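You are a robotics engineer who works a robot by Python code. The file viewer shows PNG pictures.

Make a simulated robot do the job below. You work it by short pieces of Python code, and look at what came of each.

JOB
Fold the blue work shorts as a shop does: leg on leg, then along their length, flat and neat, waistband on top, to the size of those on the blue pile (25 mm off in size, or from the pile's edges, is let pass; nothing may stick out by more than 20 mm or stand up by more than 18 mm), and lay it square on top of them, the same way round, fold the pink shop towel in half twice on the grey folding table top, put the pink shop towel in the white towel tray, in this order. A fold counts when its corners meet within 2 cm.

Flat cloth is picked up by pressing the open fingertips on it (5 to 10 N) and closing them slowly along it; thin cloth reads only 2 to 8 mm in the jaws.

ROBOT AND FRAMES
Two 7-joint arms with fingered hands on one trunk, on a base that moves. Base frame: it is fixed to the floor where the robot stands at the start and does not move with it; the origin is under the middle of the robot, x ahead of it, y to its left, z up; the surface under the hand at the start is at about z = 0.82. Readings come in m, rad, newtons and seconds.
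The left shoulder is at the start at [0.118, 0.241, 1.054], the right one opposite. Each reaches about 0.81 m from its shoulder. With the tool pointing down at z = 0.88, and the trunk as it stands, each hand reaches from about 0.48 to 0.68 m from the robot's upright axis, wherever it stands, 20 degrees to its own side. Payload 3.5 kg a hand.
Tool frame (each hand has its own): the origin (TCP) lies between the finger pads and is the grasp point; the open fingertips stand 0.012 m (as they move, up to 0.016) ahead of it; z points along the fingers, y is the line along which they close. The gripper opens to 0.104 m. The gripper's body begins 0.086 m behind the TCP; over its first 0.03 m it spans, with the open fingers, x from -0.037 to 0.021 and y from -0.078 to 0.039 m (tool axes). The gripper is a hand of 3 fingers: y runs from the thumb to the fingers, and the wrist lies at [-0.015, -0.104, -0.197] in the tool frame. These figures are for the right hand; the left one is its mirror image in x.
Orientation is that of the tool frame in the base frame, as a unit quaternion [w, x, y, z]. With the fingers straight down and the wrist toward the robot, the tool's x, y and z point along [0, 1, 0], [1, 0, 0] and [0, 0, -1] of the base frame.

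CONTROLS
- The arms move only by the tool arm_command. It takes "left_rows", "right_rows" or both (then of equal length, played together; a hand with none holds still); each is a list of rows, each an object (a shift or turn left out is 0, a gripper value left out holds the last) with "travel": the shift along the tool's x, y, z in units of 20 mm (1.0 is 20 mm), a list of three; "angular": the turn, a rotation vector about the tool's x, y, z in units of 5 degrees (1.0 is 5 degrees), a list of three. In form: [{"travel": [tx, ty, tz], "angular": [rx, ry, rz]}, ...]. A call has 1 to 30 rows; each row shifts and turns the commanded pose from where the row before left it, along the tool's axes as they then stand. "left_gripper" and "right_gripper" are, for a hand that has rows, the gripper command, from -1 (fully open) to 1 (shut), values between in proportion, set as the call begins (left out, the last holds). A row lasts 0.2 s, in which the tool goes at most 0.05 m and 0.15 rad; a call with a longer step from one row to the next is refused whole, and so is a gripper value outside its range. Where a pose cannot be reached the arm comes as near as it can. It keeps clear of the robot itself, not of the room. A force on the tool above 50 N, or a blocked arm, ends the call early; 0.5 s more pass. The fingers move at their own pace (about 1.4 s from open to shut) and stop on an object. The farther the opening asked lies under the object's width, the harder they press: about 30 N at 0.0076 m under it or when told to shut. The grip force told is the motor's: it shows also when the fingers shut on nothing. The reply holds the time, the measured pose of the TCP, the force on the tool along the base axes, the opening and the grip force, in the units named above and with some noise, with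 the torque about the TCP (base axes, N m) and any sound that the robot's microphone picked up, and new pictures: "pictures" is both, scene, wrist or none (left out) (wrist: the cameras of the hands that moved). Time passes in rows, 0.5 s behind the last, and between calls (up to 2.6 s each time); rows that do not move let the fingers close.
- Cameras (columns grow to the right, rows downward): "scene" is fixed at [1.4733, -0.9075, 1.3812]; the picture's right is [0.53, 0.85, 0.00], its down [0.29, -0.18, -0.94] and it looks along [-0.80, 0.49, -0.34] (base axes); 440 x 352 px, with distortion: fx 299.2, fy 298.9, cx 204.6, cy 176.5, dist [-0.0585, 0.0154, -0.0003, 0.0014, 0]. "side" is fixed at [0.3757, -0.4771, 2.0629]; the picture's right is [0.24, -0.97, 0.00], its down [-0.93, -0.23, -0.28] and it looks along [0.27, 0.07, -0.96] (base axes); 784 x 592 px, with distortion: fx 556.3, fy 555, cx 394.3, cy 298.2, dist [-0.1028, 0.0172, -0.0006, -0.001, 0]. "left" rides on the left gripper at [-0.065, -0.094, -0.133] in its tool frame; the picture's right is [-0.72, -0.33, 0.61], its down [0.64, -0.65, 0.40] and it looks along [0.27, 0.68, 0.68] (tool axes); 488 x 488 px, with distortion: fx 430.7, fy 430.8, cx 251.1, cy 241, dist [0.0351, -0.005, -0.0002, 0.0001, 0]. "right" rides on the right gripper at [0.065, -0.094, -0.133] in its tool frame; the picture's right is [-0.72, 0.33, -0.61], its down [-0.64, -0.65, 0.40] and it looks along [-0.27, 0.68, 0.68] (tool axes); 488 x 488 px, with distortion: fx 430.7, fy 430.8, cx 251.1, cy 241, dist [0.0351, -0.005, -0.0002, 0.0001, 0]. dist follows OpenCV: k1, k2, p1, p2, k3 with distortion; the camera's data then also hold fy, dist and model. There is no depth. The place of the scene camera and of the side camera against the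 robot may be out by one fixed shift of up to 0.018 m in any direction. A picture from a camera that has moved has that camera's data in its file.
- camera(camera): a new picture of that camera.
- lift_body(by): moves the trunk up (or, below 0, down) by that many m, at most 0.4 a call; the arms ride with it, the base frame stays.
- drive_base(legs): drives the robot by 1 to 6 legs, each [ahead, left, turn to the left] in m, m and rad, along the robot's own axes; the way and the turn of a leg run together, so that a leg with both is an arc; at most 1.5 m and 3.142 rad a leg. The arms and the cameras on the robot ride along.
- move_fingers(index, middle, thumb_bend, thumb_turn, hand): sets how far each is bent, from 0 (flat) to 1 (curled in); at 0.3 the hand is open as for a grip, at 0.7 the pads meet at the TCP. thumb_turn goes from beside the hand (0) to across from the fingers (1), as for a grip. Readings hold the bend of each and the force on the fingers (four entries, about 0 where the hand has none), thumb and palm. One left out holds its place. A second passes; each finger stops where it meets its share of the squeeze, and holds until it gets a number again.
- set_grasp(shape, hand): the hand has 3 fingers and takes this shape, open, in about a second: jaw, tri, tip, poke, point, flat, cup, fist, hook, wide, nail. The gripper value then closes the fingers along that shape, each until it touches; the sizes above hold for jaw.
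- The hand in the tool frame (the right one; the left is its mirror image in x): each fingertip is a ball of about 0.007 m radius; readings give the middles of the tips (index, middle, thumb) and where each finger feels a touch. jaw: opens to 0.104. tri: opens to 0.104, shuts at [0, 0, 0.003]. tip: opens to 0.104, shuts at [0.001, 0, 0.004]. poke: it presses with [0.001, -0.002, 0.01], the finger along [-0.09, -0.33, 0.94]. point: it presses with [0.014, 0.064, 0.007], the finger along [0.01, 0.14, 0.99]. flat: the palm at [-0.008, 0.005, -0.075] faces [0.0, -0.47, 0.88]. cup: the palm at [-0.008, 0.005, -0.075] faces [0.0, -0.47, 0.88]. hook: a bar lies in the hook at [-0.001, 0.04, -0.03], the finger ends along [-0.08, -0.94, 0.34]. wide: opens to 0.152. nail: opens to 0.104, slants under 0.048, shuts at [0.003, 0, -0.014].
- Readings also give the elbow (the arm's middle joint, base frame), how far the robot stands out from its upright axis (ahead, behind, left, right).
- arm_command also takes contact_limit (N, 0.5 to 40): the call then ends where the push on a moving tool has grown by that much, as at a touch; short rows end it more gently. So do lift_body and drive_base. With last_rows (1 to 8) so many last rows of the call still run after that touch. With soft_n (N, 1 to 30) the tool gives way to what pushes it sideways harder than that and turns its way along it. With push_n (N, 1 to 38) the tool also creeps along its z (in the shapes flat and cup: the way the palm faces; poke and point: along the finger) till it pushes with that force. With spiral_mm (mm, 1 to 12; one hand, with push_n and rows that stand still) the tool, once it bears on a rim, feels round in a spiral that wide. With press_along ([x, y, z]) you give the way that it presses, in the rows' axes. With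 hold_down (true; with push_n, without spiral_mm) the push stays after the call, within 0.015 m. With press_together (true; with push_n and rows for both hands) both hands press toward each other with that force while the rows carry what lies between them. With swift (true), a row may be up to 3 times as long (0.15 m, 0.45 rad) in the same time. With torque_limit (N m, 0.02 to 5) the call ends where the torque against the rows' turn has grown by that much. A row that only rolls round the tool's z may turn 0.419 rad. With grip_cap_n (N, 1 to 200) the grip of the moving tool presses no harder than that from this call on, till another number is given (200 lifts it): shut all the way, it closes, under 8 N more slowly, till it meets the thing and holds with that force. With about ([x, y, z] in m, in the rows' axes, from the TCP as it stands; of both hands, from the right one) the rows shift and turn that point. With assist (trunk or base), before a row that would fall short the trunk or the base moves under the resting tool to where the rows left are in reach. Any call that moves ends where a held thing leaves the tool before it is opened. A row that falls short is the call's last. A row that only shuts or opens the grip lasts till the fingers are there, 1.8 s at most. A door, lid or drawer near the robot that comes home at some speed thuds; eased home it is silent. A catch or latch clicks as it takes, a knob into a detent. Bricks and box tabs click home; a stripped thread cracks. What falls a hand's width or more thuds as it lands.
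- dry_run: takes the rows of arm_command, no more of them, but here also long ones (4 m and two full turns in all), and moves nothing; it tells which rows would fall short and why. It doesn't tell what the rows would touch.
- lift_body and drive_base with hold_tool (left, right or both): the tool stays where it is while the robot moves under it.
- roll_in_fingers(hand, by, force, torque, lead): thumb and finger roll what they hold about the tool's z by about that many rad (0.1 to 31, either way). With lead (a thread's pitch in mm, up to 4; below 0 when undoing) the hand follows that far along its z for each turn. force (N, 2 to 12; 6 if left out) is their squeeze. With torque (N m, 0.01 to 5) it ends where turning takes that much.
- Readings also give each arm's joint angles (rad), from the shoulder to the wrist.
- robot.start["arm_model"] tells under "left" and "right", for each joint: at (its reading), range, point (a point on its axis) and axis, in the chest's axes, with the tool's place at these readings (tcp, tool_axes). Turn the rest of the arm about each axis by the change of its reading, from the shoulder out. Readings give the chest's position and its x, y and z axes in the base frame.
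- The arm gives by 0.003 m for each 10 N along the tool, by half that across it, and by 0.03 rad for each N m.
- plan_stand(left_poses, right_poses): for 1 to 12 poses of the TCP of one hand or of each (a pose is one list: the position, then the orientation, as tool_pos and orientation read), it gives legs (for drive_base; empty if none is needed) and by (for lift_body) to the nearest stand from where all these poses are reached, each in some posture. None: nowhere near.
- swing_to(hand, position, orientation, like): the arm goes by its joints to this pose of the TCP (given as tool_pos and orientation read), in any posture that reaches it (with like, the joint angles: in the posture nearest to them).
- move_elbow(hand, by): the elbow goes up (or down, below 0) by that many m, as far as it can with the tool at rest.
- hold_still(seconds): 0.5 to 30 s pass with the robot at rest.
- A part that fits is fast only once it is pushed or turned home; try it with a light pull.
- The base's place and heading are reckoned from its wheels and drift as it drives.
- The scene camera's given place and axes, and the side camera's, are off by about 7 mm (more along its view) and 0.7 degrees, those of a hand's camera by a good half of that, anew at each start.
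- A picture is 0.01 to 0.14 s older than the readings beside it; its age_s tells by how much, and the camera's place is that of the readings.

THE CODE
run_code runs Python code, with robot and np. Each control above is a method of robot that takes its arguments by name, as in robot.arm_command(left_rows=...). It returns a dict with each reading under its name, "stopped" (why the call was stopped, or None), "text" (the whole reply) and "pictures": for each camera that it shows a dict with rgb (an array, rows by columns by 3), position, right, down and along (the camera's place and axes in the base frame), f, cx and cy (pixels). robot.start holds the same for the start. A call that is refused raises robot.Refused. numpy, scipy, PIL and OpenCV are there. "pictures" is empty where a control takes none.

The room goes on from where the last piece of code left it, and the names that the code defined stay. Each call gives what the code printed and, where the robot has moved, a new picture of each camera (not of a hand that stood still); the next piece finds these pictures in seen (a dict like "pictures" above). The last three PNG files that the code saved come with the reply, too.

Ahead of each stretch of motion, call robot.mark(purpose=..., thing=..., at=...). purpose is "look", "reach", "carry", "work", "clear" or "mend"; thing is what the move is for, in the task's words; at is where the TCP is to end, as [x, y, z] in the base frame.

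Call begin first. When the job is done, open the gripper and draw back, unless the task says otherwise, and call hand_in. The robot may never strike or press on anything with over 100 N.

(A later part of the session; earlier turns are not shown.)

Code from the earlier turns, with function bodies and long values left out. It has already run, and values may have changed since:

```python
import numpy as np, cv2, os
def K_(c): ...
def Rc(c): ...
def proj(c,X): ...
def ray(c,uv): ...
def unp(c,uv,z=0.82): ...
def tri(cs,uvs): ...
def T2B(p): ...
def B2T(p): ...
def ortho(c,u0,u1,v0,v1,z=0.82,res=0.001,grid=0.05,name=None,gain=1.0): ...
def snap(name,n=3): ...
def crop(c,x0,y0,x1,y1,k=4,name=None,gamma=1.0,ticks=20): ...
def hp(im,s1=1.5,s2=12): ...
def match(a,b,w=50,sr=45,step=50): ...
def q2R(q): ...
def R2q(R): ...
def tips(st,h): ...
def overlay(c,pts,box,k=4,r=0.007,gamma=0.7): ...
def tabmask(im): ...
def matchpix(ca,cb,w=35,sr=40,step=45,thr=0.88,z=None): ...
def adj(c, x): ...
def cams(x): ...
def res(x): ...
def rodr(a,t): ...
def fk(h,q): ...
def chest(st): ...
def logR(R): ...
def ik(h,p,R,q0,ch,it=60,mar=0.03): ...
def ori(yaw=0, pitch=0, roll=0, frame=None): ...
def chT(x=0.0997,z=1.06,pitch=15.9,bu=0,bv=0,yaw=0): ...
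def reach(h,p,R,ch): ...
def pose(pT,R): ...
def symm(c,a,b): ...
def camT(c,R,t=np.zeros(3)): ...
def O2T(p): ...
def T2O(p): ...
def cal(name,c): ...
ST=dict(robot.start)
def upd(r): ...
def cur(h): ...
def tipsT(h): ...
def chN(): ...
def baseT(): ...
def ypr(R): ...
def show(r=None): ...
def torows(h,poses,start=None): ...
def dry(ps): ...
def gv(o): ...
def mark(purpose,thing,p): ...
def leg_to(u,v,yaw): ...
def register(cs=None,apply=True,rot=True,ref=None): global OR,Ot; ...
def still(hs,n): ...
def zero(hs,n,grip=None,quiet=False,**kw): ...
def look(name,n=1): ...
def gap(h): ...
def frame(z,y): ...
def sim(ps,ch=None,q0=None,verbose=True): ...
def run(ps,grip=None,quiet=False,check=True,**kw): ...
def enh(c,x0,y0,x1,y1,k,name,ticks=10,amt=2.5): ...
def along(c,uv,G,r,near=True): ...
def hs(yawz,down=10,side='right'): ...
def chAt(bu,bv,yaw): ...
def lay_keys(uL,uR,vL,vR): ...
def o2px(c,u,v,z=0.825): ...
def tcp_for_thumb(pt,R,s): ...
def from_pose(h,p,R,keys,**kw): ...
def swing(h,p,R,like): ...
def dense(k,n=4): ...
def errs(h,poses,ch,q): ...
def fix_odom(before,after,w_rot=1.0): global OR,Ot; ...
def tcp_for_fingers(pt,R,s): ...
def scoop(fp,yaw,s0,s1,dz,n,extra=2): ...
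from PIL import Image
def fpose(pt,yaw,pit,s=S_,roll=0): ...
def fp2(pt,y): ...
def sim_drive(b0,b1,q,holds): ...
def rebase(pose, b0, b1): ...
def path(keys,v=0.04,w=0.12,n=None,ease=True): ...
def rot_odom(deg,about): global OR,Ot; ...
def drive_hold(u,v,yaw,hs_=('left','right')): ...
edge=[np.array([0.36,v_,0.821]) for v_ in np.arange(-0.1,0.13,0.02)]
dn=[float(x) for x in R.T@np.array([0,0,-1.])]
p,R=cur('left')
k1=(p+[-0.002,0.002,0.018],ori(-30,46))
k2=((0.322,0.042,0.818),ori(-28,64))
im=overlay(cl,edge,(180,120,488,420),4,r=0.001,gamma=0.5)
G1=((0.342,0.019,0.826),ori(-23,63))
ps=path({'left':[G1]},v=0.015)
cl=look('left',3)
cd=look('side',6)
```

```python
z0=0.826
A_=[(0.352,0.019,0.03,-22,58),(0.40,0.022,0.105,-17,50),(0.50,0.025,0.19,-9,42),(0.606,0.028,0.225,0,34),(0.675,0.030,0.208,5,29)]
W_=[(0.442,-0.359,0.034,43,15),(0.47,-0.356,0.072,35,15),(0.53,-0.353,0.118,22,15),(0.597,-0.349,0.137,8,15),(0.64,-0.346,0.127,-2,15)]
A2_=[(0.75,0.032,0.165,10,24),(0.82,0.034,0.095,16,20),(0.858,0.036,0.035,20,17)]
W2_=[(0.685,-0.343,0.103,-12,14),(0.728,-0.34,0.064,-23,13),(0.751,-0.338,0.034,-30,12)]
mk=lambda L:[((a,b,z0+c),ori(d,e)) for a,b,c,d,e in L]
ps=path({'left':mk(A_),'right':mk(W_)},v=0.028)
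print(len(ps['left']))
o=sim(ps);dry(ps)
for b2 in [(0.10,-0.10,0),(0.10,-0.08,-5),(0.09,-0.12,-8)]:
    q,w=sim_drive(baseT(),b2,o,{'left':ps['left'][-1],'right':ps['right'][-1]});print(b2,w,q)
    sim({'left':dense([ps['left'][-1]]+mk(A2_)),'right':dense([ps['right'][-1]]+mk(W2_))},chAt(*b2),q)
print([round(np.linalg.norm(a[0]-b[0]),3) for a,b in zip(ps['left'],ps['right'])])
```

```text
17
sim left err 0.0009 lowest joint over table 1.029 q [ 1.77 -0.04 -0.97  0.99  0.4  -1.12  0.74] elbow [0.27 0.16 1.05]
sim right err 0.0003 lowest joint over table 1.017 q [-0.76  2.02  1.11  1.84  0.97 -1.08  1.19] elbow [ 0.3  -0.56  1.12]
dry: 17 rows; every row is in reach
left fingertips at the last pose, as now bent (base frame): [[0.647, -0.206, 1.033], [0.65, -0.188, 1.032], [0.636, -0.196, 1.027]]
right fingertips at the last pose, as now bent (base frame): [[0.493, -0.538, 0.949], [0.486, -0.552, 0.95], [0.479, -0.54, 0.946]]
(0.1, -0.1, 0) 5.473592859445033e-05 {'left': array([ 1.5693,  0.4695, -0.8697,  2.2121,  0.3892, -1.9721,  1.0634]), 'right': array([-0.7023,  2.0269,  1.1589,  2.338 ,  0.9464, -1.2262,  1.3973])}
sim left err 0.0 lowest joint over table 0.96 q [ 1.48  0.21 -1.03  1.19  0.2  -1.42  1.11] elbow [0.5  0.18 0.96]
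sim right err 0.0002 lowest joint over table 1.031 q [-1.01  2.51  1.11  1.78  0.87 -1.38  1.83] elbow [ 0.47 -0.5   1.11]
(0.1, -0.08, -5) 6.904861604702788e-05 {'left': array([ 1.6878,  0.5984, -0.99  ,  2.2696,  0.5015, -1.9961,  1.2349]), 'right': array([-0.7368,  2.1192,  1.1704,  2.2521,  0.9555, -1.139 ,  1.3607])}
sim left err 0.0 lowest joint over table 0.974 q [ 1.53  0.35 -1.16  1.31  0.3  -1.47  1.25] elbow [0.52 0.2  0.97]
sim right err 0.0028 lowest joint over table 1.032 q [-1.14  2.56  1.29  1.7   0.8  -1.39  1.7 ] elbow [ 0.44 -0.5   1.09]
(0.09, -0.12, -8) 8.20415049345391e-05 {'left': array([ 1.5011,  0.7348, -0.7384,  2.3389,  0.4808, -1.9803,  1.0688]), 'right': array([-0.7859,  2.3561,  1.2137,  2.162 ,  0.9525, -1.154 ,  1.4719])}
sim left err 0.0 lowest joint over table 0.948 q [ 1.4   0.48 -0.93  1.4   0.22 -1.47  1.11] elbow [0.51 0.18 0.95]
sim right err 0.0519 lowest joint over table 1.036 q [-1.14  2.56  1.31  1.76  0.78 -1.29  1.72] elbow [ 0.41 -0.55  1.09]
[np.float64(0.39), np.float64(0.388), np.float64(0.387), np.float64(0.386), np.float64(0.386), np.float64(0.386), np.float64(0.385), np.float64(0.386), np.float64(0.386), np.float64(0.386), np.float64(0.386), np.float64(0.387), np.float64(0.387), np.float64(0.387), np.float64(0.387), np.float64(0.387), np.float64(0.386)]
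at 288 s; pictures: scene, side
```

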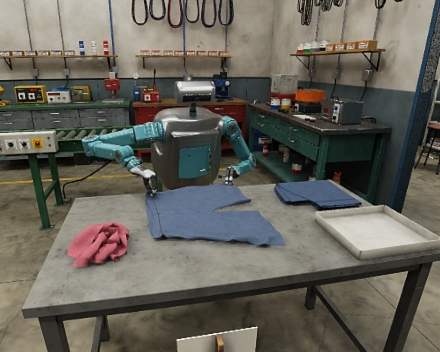

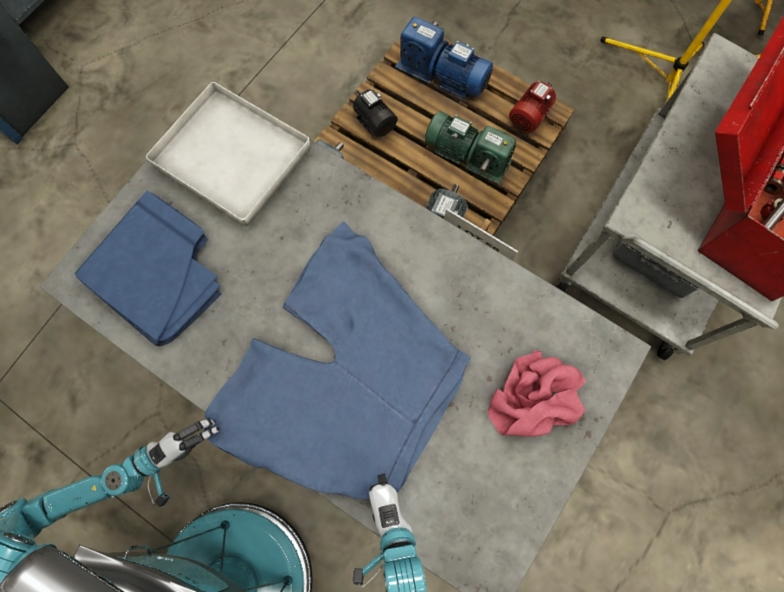

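```python
def elbow_move(h,q,pose,ch,dz):
    # follow the null space until the elbow has moved by dz
    q=np.array(q,float);p_,R_=pose
    q,n,j=ik(h,p_,R_,q,ch);zt=j[3,2]+dz
    for it in range(400):
        pp,RR,ps_,a=fk(h,q);J=np.r_[np.cross(a,pp-ps_).T,0.25*a.T];nv=np.linalg.svd(J)[2][-1]
        best=None
        for s_ in (1,-1):
            q2,n2,j2=ik(h,p_,R_,q+s_*0.03*nv,ch,it=5)
            if best is None or abs(j2[3,2]-zt)<best[0]: best=(abs(j2[3,2]-zt),q2,j2)
        if best[0]>abs(j[3,2]-zt)-1e-6: break
        q,j=best[1],best[2]
    return q,j[3]
A_=[(0.352,0.019,0.03,-22,58),(0.40,0.022,0.105,-17,52),(0.50,0.025,0.19,-9,47),(0.606,0.028,0.225,0,42),(0.675,0.030,0.208,5,39)]
A2_=[(0.75,0.032,0.165,10,31),(0.82,0.034,0.095,16,23),(0.858,0.036,0.035,20,18)]
ps=path({'left':mk(A_),'right':mk(W_)},v=0.028)
for dz in (-0.06,-0.10,-0.14):
    q1,e=elbow_move('right',ST['right_joint angles'],cur('right'),chN(),dz);print('---',dz,q1.round(2),e)
    o=sim(ps,None,{'left':ST['left_joint angles'],'right':q1})
    b2=(0.10,-0.11,-3)
    q,w=sim_drive(baseT(),b2,o,{'left':ps['left'][-1],'right':ps['right'][-1]});print(b2,w,q)
    sim({'left':dense([ps['left'][-1]]+mk(A2_)),'right':dense([ps['right'][-1]]+mk(W2_))},chAt(*b2),q)
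```

```text
--- -0.06 [-0.34  1.1   0.71  2.33  1.4  -0.94 -0.11] [ 0.1173 -0.6276  0.9438]
sim left err 0.0001 lowest joint over table 1.019 q [ 1.66  0.02 -0.98  1.18  0.18 -1.06  0.86] elbow [0.26 0.18 1.01]
sim right err 0.0001 lowest joint over table 1.017 q [-0.46  2.14  0.69  1.83  1.04 -0.91  1.32] elbow [ 0.29 -0.55  1.17]
(0.1, -0.11, -3) 2.987411239479983e-05 {'left': array([ 1.4302,  0.5779, -0.8331,  2.381 ,  0.1689, -1.9317,  1.0246]), 'right': array([-0.434 ,  2.2743,  0.8224,  2.2905,  0.9648, -1.0208,  1.5965])}
sim left err 0.0 lowest joint over table 0.941 q [ 1.4   0.3  -0.92  1.32  0.13 -1.46  1.08] elbow [0.5  0.18 0.94]
sim right err 0.007 lowest joint over table 1.032 q [-1.14  2.56  1.3   1.74  0.8  -1.44  1.74] elbow [ 0.46 -0.51  1.09]
--- -0.1 [-0.15  0.98  0.62  2.33  1.36 -1.11 -0.15] [ 0.121  -0.6081  0.9036]
sim left err 0.0001 lowest joint over table 1.019 q [ 1.66  0.02 -0.98  1.18  0.18 -1.06  0.86] elbow [0.26 0.18 1.01]
sim right err 0.0003 lowest joint over table 1.017 q [-0.35  2.24  0.49  1.83  1.07 -0.8   1.4 ] elbow [ 0.29 -0.53  1.2 ]
(0.1, -0.11, -3) 2.987411239479983e-05 {'left': array([ 1.4302,  0.5779, -0.8331,  2.381 ,  0.1689, -1.9317,  1.0246]), 'right': array([-0.3137,  2.363 ,  0.6684,  2.2905,  0.9617, -0.9149,  1.6857])}
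sim left err 0.0 lowest joint over table 0.941 q [ 1.4   0.3  -0.92  1.32  0.13 -1.46  1.08] elbow [0.5  0.18 0.94]
sim right err 0.007 lowest joint over table 1.032 q [-1.14  2.56  1.3   1.74  0.8  -1.44  1.74] elbow [ 0.46 -0.51  1.09]
--- -0.14 [-0.    0.85  0.59  2.33  1.32 -1.28 -0.19] [ 0.1286 -0.5821  0.8665]
sim left err 0.0001 lowest joint over table 1.019 q [ 1.66  0.02 -0.98  1.18  0.18 -1.06  0.86] elbow [0.26 0.18 1.01]
sim right err 0.0003 lowest joint over table 0.957 q [ 1.22  0.89 -0.47  1.83  0.6  -1.56  0.7 ] elbow [ 0.32 -0.52  0.96]
(0.1, -0.11, -3) 2.987411239479983e-05 {'left': array([ 1.4302,  0.5779, -0.8331,  2.381 ,  0.1689, -1.9317,  1.0246]), 'right': array([ 1.2384,  0.7114, -0.5795,  2.2904,  0.6474, -1.8268,  0.8697])}
sim left err 0.0 lowest joint over table 0.941 q [ 1.4   0.3  -0.92  1.32  0.13 -1.46  1.08] elbow [0.5  0.18 0.94]
sim right err 0.0003 lowest joint over table 0.916 q [ 1.28  0.4  -0.85  1.71  0.18 -1.8   1.13] elbow [ 0.45 -0.47  0.92]
at 288 s; pictures: none, as the robot has not moved
```

```python
mark('work','blue work shorts',mk(W2_)[-1][0])
r=upd(robot.move_elbow(hand='right',by=-0.16));show(r);print(ST['right_joint angles'],gap('left'),gap('right'))
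ps=path({'left':mk(A_),'right':mk(W_)},v=0.028)
o=sim(ps)
assert o['right'][0]>0.8
r=run(ps)
print(ST['left_joint angles'],ST['right_joint angles'],gap('left'),gap('right'))
cl=look('left',2);cr=look('right',2);cs=look('scene',4);cd=look('side',4)
enh(cs,130,125,300,265,7,'a.png',ticks=10,amt=1.6)
ortho(cd,0.25,1.0,-0.5,0.3,0.825,name='b.png',gain=1.3)
```

```text
left [0.3409 0.0183 0.8268] [-23.3  63.2   0.1] F [-2.2 -0.1  3.3] open 0.0 grip 30.1 ff [0.1, 0.0, 0.1, 0.0, 0.0, 0.1] elb [-0.09  0.27  0.8 ]
right [ 0.4391 -0.3591  0.8489] [45.  14.8 -0.3] F [ 0.4 -0.3 -0.8] open 0.0001 grip 29.8 ff [0.0, 0.1, 0.0, 0.1, 0.0, 0.1] elb [ 0.14 -0.56  0.84]
t 289.9 base [-0.081 -0.146 15.332] chest [ 0.0119 -0.1192  1.0588]
[0.089, 0.754, 0.588, 2.323, 1.285, -1.396, -0.225] [0.0143 0.0135] [0.0132 0.0118]
sim left err 0.0001 lowest joint over table 1.02 q [ 1.66  0.02 -0.98  1.18  0.18 -1.06  0.86] elbow [0.26 0.18 1.01]
sim right err 0.0001 lowest joint over table 0.941 q [ 1.18  0.82 -0.37  1.83  0.55 -1.61  0.64] elbow [ 0.33 -0.5   0.94]
left [0.6771 0.032  1.0319] [ 5.  38.9  0.2] F [-0.6 -0.6 -1.1] open 0.0 grip 30.0 ff [0.0, 0.1, 0.0, 0.1, 0.1, 0.1] elb [0.26 0.18 1.01]
right [ 0.6405 -0.3471  0.952 ] [-2.1 14.7  0.2] F [ 0.1  1.9 -0.4] open 0.0001 grip 30.4 ff [0.1, 0.0, 0.1, 0.0, 0.0, 0.0] elb [ 0.33 -0.51  0.94]
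t 293.8 base [-0.081 -0.146 15.332] chest [ 0.0125 -0.119   1.0586]
[1.653, 0.009, -0.951, 1.164, 0.168, -1.054, 0.836] [1.178, 0.817, -0.363, 1.826, 0.548, -1.609, 0.628] [0.014  0.0125] [0.012  0.0119]
at 295 s; pictures: scene, right, left, side, a.png, b.png
```

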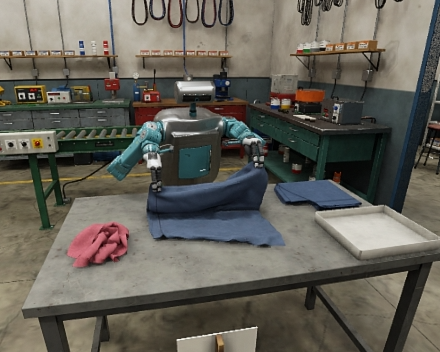

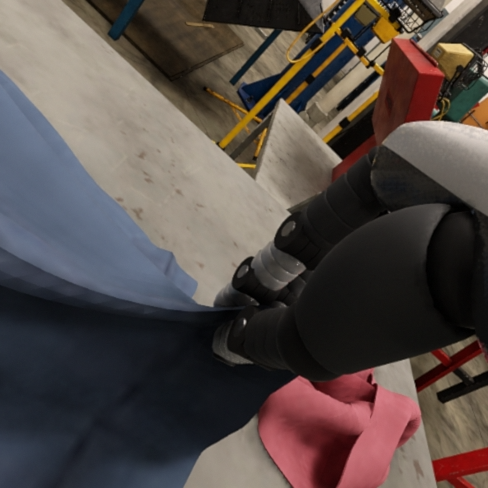

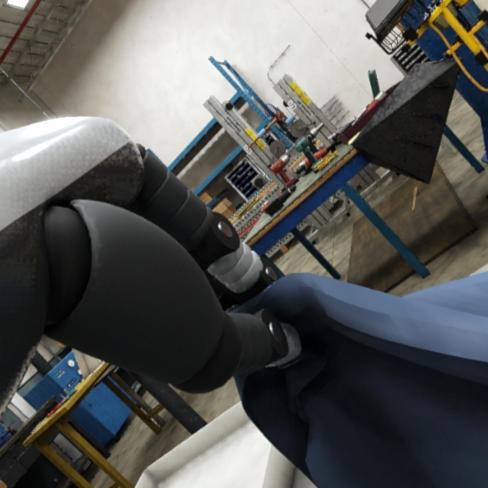

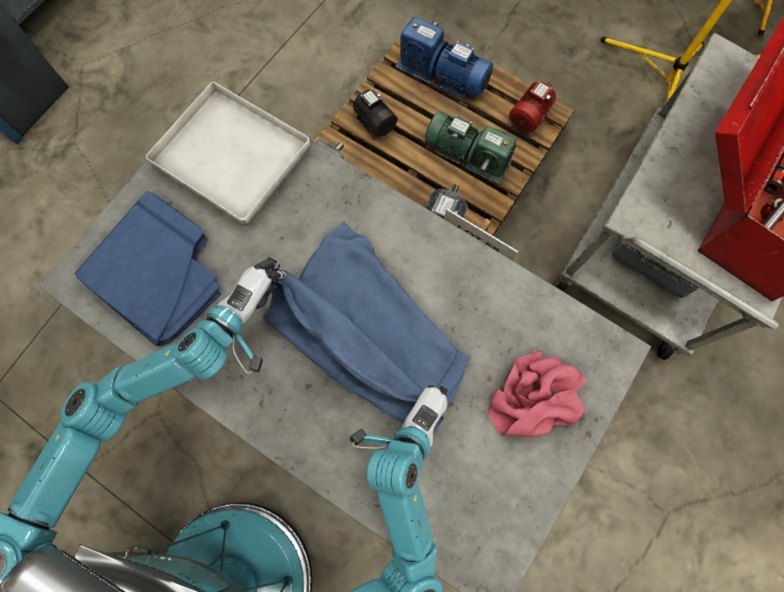

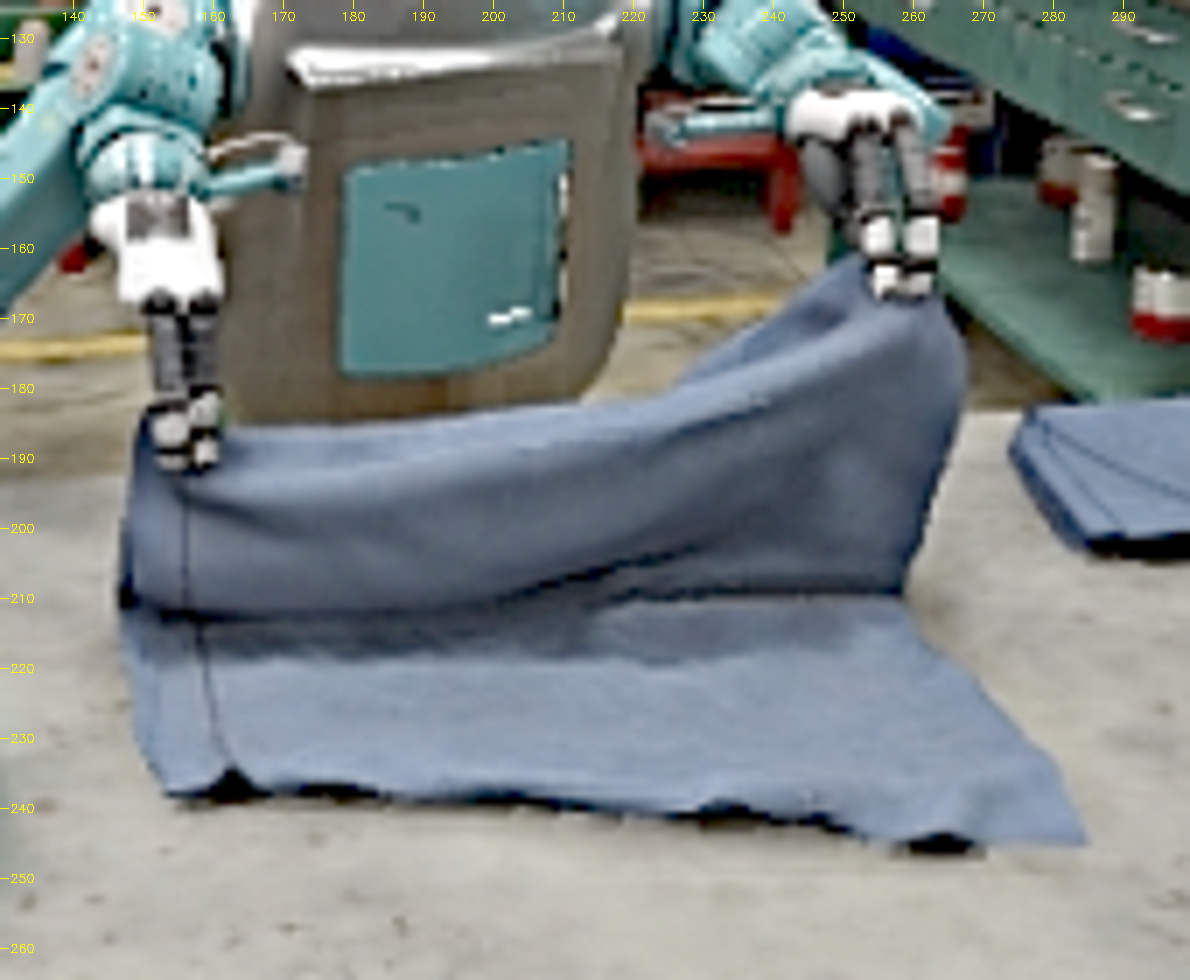

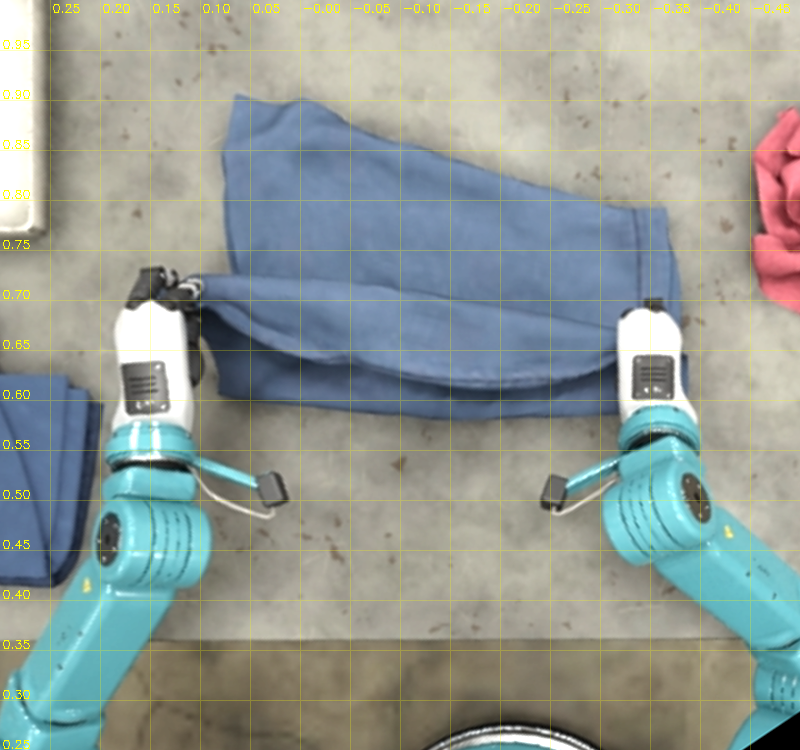

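```python
A2_=[(0.745,0.032,0.175,9,18),(0.81,0.034,0.112,14,-2),(0.85,0.036,0.055,18,-12)]
W2_=[(0.683,-0.343,0.108,-11,4),(0.722,-0.34,0.074,-21,-8),(0.745,-0.338,0.046,-28,-12)]
for b2 in [(0.12,-0.11,-3),(0.11,-0.12,-5)]:
    q,w=sim_drive(baseT(),b2,{'left':np.array(ST['left_joint angles']),'right':np.array(ST['right_joint angles'])},{'left':cur('left'),'right':cur('right')});print(b2,w,q)
    for de in (0,0.06):
        q_={h:(elbow_move(h,q[h],cur(h),chAt(*b2),de)[0] if de else q[h]) for h in q}
        sim({'left':dense([cur('left')]+mk(A2_)),'right':dense([cur('right')]+mk(W2_))},chAt(*b2),q_)
```

```text
(0.12, -0.11, -3) 0.0002152178894258834 {'left': array([ 1.4157,  0.5711, -0.8208,  2.4454,  0.1628, -1.9971,  1.0199]), 'right': array([ 1.1594,  0.6544, -0.4722,  2.3624,  0.6175, -1.9252,  0.8215])}
sim left err 0.0001 lowest joint over table 0.962 q [ 1.62  0.17 -0.74  0.88  0.52 -1.66  0.74] elbow [0.55 0.14 1.01]
sim right err 0.0003 lowest joint over table 0.919 q [ 1.39  0.37 -0.7   1.5   0.56 -1.95  0.99] elbow [ 0.49 -0.46  0.95]
sim left err 0.0001 lowest joint over table 1.035 q [ 1.75  0.27 -1.14  0.88  0.89 -1.54  0.88] elbow [0.55 0.16 1.04]
sim right err 0.0003 lowest joint over table 0.976 q [ 1.5   0.46 -0.91  1.5   0.75 -1.86  1.12] elbow [ 0.48 -0.49  0.98]
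(0.11, -0.12, -5) 4.017239071988308e-05 {'left': array([ 1.3777,  0.651 , -0.7581,  2.4584,  0.1917, -1.9617,  1.0085]), 'right': array([ 1.2087,  0.5692, -0.5473,  2.2897,  0.5656, -1.9107,  0.8061])}
sim left err 0.0001 lowest joint over table 0.96 q [ 1.61  0.23 -0.72  0.88  0.53 -1.65  0.72] elbow [0.54 0.13 1.  ]
sim right err 0.0003 lowest joint over table 0.92 q [ 1.41  0.24 -0.68  1.38  0.47 -1.93  0.93] elbow [ 0.48 -0.45  0.95]
sim left err 0.0001 lowest joint over table 1.019 q [ 1.71  0.31 -1.02  0.88  0.8  -1.57  0.82] elbow [0.54 0.15 1.03]
sim right err 0.0003 lowest joint over table 0.978 q [ 1.55  0.37 -0.95  1.38  0.74 -1.82  1.1 ] elbow [ 0.48 -0.48  0.98]
at 295 s; pictures: none, as the robot has not moved
```

```python
b2=(0.115,-0.115,-4)
for de in (0,0.05,0.08):
    q={h:(elbow_move(h,ST[h+'_joint angles'],cur(h),chN(),de if h=='right' else 0)[0]) for h in ('left','right')}
    q,w=sim_drive(baseT(),b2,q,{'left':cur('left'),'right':cur('right')})
    print(de,w,[ik(h,*cur(h),q[h],chAt(*b2))[2][3].round(3) for h in q],q)
```

```text
0 3.890102490068444e-05 [array([0.498, 0.258, 0.961]), array([ 0.417, -0.539,  0.916])] {'left': array([ 1.3923,  0.606 , -0.7843,  2.4522,  0.1721, -1.9819,  1.0067]), 'right': array([ 1.1852,  0.6113, -0.5113,  2.3266,  0.5905, -1.9191,  0.8135])}
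0.05 3.890102490068444e-05 [array([0.498, 0.258, 0.961]), array([ 0.405, -0.584,  0.975])] {'left': array([ 1.3923,  0.606 , -0.7843,  2.4522,  0.1721, -1.9819,  1.0067]), 'right': array([ 1.3956,  0.8212, -0.7891,  2.3265,  0.7471, -1.7445,  1.0409])}
0.08 3.890102490068444e-05 [array([0.498, 0.258, 0.961]), array([ 0.396, -0.601,  1.014])] {'left': array([ 1.3923,  0.606 , -0.7843,  2.4522,  0.1721, -1.9819,  1.0067]), 'right': array([ 1.5763,  0.9147, -1.0057,  2.3265,  0.8156, -1.6321,  1.1548])}
at 295 s; pictures: none, as the robot has not moved
```

```python
r=drive_hold(*b2)
ps=path({'left':mk(A2_),'right':mk(W2_)},v=0.022,w=0.1)
o=sim(ps)
r=run(ps)
print(ST['left_joint angles'],ST['right_joint angles'],gap('left'),gap('right'))
cl=look('left',2);cr=look('right',2);cs=look('scene',4);cd=look('side',4)
register([cl,cr],apply=False)
enh(cs,130,150,300,265,7,'a.png',ticks=10,amt=1.6)
ortho(cd,0.45,1.0,-0.5,0.2,0.825,res=0.0007,name='b.png',gain=1.3)
```

```text
odom fix [0.0033 0.0027 0.0036]
left [0.6775 0.033  1.0317] [ 5. 39.  0.] F [ 0.1 -0.6 -0.4] open 0.0 grip 29.8 ff [0.1, 0.0, 0.1, 0.0, 0.0, 0.0] elb [0.5  0.26 0.96]
right [ 0.6401 -0.3481  0.953 ] [-2.3 14.9  0.2] F [-0.6  1.  -0.3] open 0.0001 grip 29.5 ff [0.0, 0.0, 0.1, 0.1, 0.0, 0.0] elb [ 0.42 -0.54  0.91]
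t 299.1 base [ 0.109 -0.115 -4.402] chest [ 0.2101 -0.1198  1.0562]
sim left err 0.0 lowest joint over table 0.958 q [ 1.62  0.2  -0.72  0.88  0.51 -1.67  0.73] elbow [0.55 0.14 1.  ]
sim right err 0.0002 lowest joint over table 0.916 q [ 1.41  0.31 -0.7   1.43  0.52 -1.94  0.96] elbow [ 0.48 -0.45  0.95]
left [0.8504 0.0355 0.8824] [ 18.  -11.8  -0.1] F [-1.   0.4 -0.1] open 0.0 grip 30.3 ff [0.0, 0.1, 0.1, 0.1, 0.0, 0.0] elb [0.55 0.14 1.  ]
right [ 0.7446 -0.3368  0.8724] [-28.1 -11.8   0. ] F [ 1.  -0.3  0.6] open 0.0001 grip 29.8 ff [0.0, 0.1, 0.0, 0.1, 0.1, 0.1] elb [ 0.48 -0.48  0.98]
t 302.9 base [ 0.109 -0.115 -4.402] chest [ 0.2103 -0.12    1.0562]
[1.604, 0.197, -0.696, 0.902, 0.494, -1.676, 0.728] [1.517, 0.403, -0.908, 1.442, 0.724, -1.854, 1.096] [0.013  0.0115] [0.012  0.0119]
register 6 [ 0.0018 -0.0013  0.0131] rms 0.0014406899773574391
at 303 s; pictures: scene, right, left, side, a.png, b.png
```

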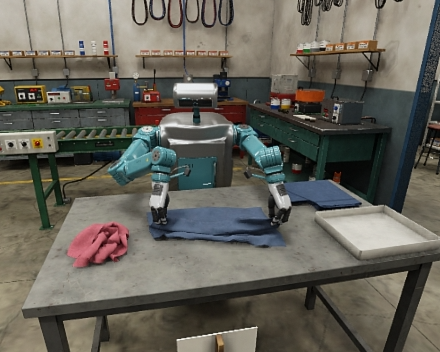

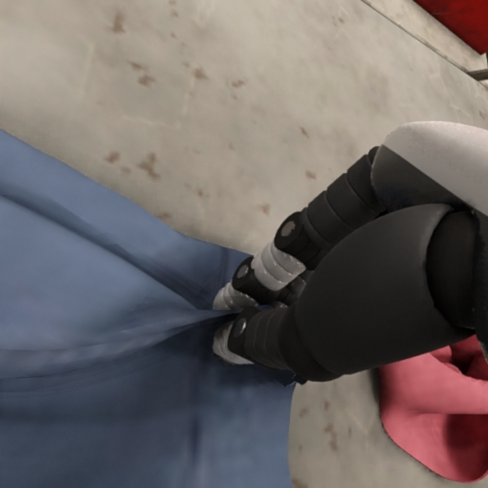

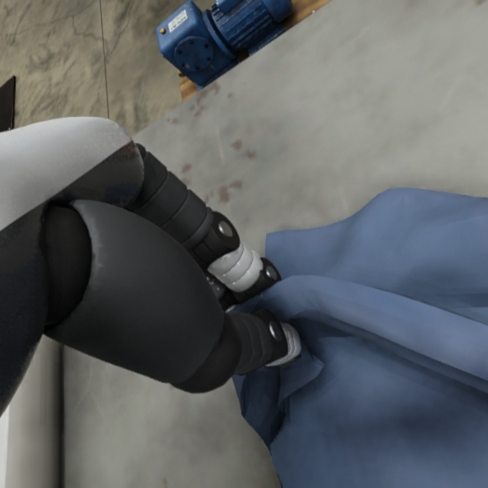

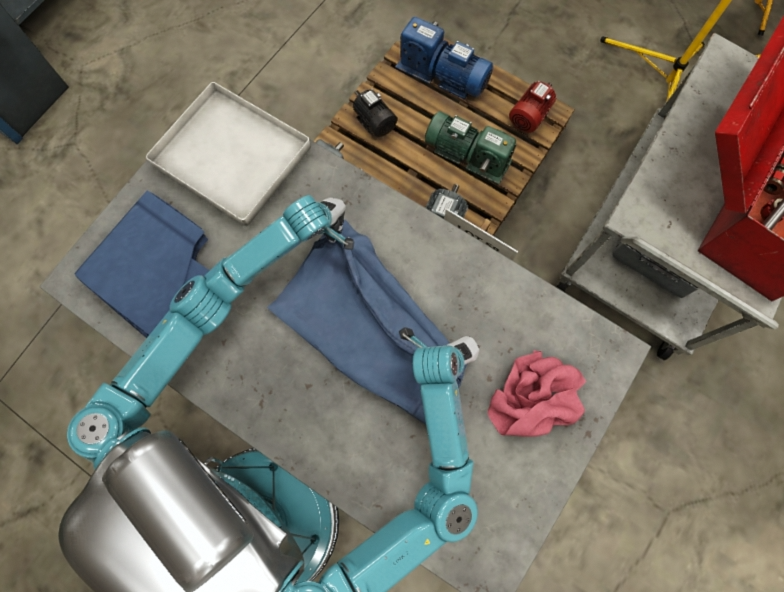

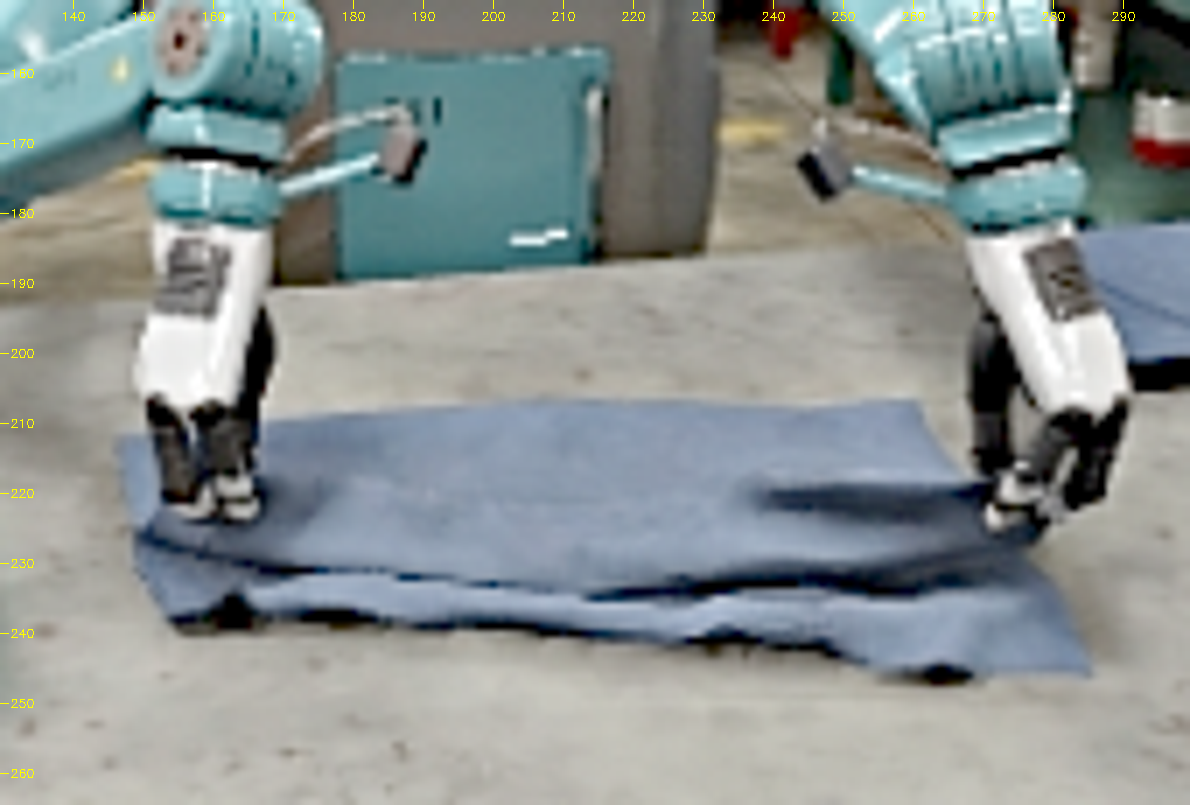

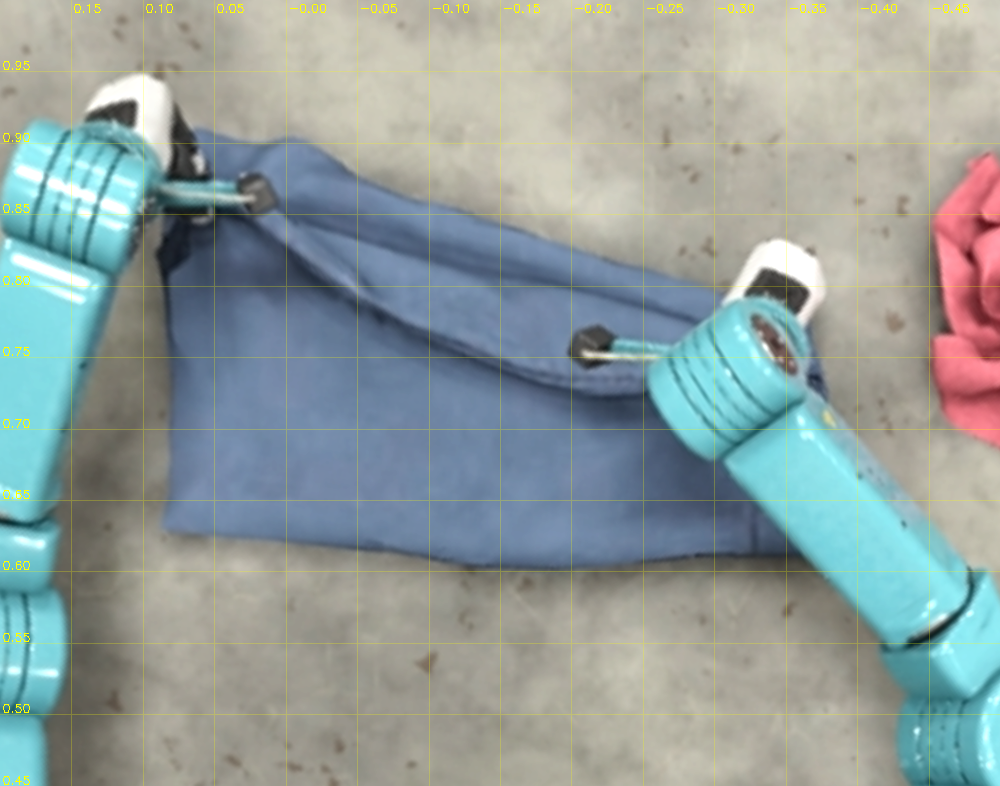

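```python
ps=path({'left':[((0.864,0.031,0.847),ori(18,-9))],'right':[((0.754,-0.339,0.846),ori(-28,-9))]},v=0.012)
o=sim(ps)
r=run(ps)
cl=look('left',2);cr=look('right',2);cs=look('scene',6);cd=look('side',4)
enh(cs,130,180,300,265,7,'a.png',ticks=10,amt=1.6)
ortho(cd,0.55,1.0,-0.5,0.2,0.825,res=0.0007,name='b.png',gain=1.3)
i1=ortho(cl,0.74,0.95,-0.08,0.13,0.83,res=0.0004,grid=0.02,gain=1.6);i2=ortho(cr,0.64,0.85,-0.43,-0.22,0.83,res=0.0004,grid=0.02,gain=1.8)
n_=min(len(i1),len(i2));Image.fromarray(np.hstack([i1[:n_],i2[:n_]])).save('c.png')
```

```text
sim left err 0.0001 lowest joint over table 0.985 q [ 1.56  0.18 -0.72  0.86  0.45 -1.55  0.74] elbow [0.54 0.13 0.99]
sim right err 0.0001 lowest joint over table 0.961 q [ 1.47  0.41 -0.94  1.44  0.66 -1.77  1.11] elbow [ 0.48 -0.48  0.96]
left [0.8634 0.0319 0.8481] [17.9 -9.2 -0.1] F [-0.2  0.2  1.9] open 0.0 grip 30.2 ff [0.1, 0.1, 0.1, 0.1, 0.0, 0.0] elb [0.54 0.13 0.99]
right [ 0.7553 -0.3391  0.8458] [-28.   -9.2  -0.1] F [ 0.4 -0.8  0.1] open 0.0001 grip 29.9 ff [0.1, 0.1, 0.1, 0.1, 0.0, 0.0] elb [ 0.47 -0.48  0.96]
t 304.3 base [ 0.109 -0.115 -4.402] chest [ 0.21   -0.1199  1.0563]
at 305 s; pictures: scene, right, left, side, a.png, b.png, c.png
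```

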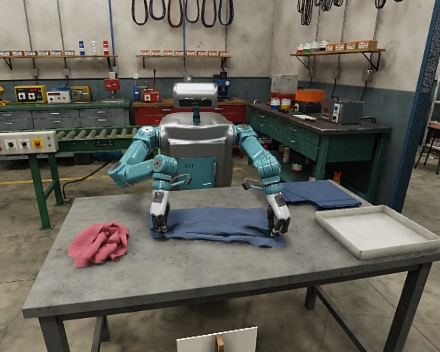

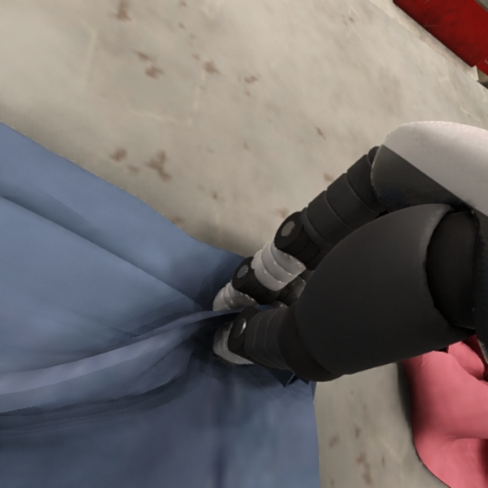

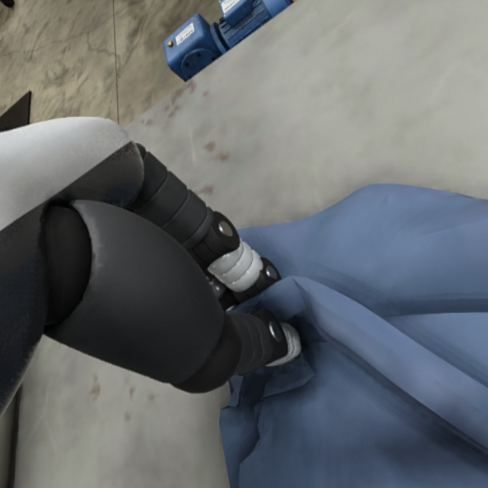

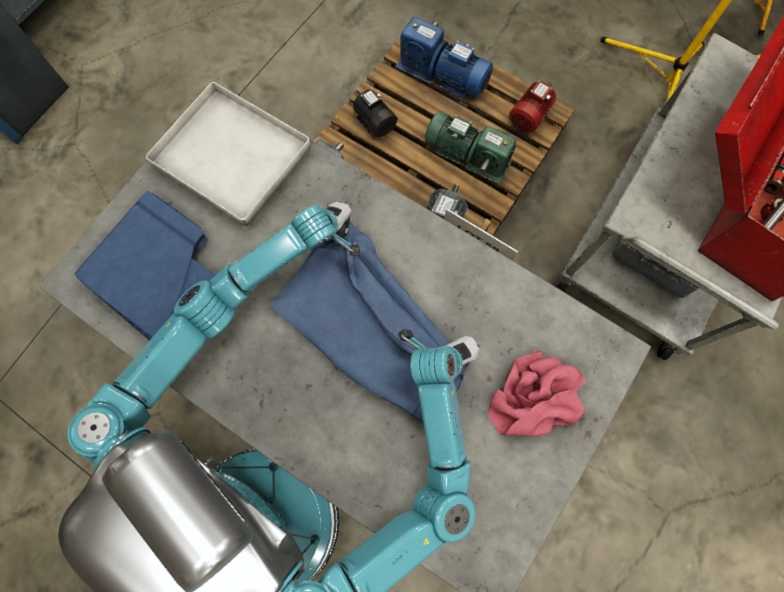

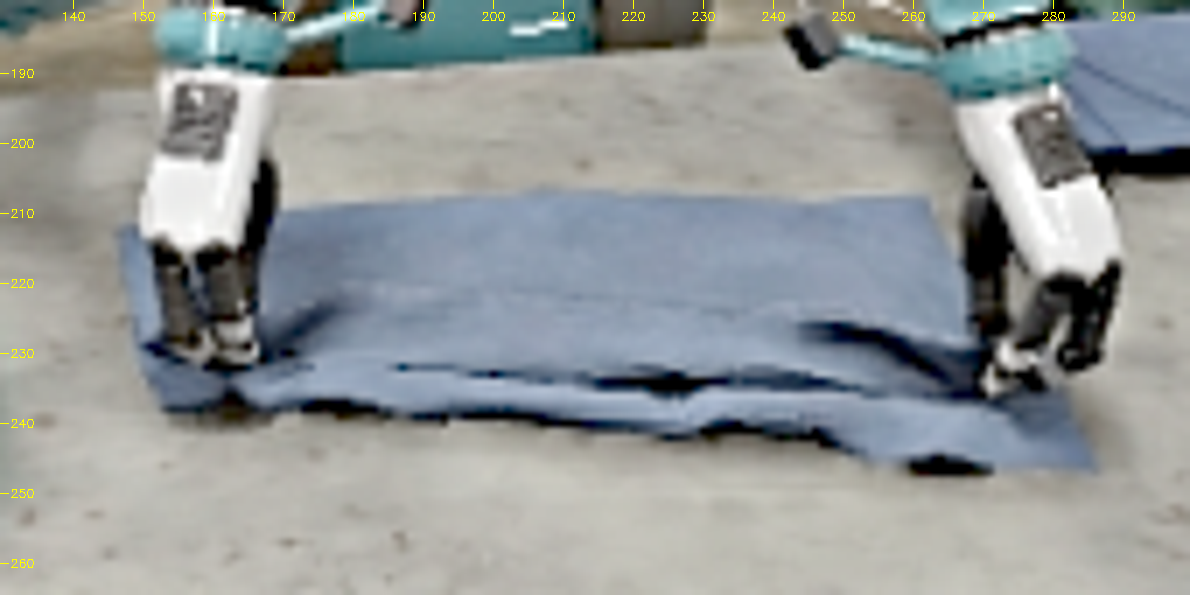

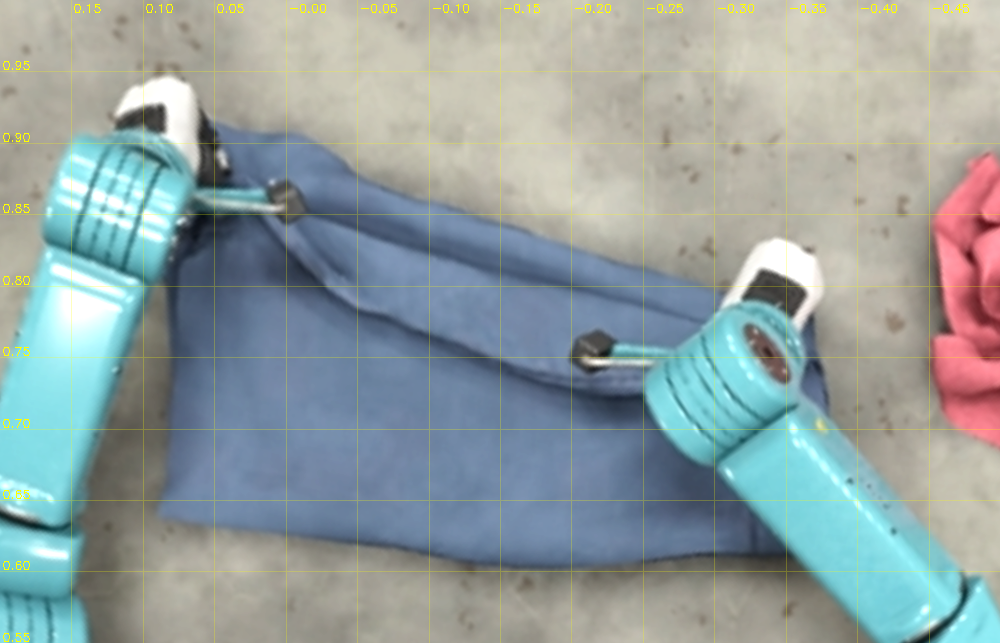

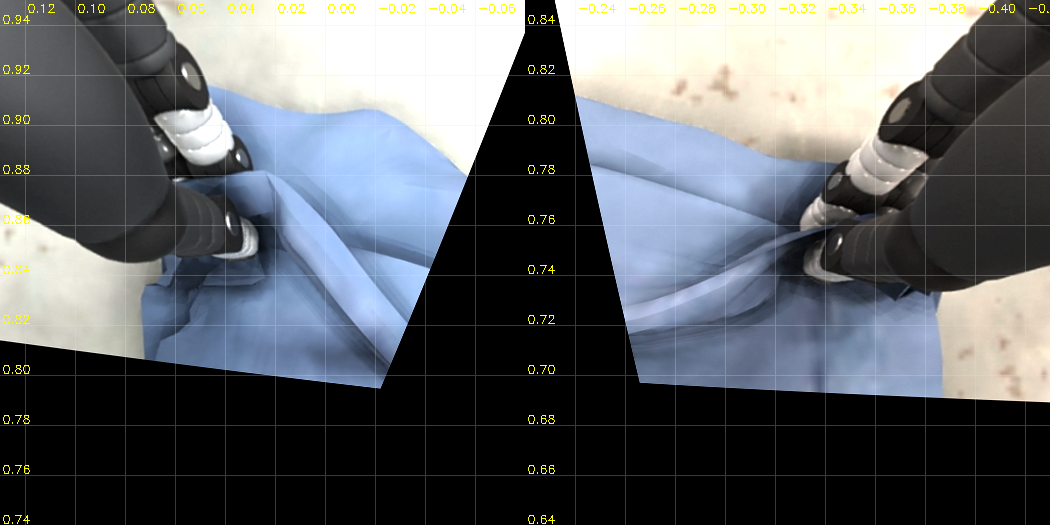

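```python
pl,Rl=cur('left');pr,Rr=cur('right')
KL=[(pl+[0,0,0.004],Rl),(pl+[0,0,0.03],Rl),((0.80,0.10,0.96),ori(-15,5))]
KR=[(pr+[0,0,0.004],Rr),(pr+[0,0,0.03],Rr),((0.72,-0.30,0.94),ori(0,0))]
a=path({'left':KL[1:],'right':KR[1:]},v=0.03)
ps={'left':[(pl+[0,0,0.001*i],Rl) for i in (1,2,3)]+a['left'],'right':[(pr+[0,0,0.001*i],Rr) for i in (1,2,3)]+a['right']}
sim(ps)
mark('clear','blue work shorts',KR[-1][0])
r=run(ps,grip={'left':gv(0.036),'right':gv(0.036)})
cl=look('left',2);cr=look('right',2);cs=look('scene',6);cd=look('side',4)
enh(cs,130,180,300,265,7,'a.png',ticks=10,amt=1.6)
ortho(cd,0.55,1.0,-0.5,0.2,0.825,res=0.0007,name='b.png',gain=1.3)
```

```text
sim left err 0.0002 lowest joint over table 0.966 q [ 1.42  0.58 -0.5   1.57  0.81 -1.63  0.28] elbow [0.5  0.25 0.97]
sim right err 0.0003 lowest joint over table 0.962 q [ 1.55  0.49 -0.86  1.75  0.82 -1.76  0.82] elbow [ 0.47 -0.5   0.99]
left [0.8004 0.0998 0.9593] [-15.    4.9   0.3] F [ 0.1 -0.5  0.2] open 0.0359 grip 0.1 ff [0.1, 0.0, 0.1, 0.1, 0.0, 0.0] elb [0.5  0.26 0.97]
right [ 0.718  -0.3011  0.9396] [-0.1 -0.2 -0. ] F [0.8 0.4 0.4] open 0.0366 grip 0.2 ff [0.0, 0.1, 0.0, 0.0, 0.1, 0.0] elb [ 0.47 -0.5   0.99]
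t 307.9 base [ 0.109 -0.115 -4.402] chest [ 0.2103 -0.1201  1.056 ]
at 308 s; pictures: scene, right, left, side, a.png, b.png
```

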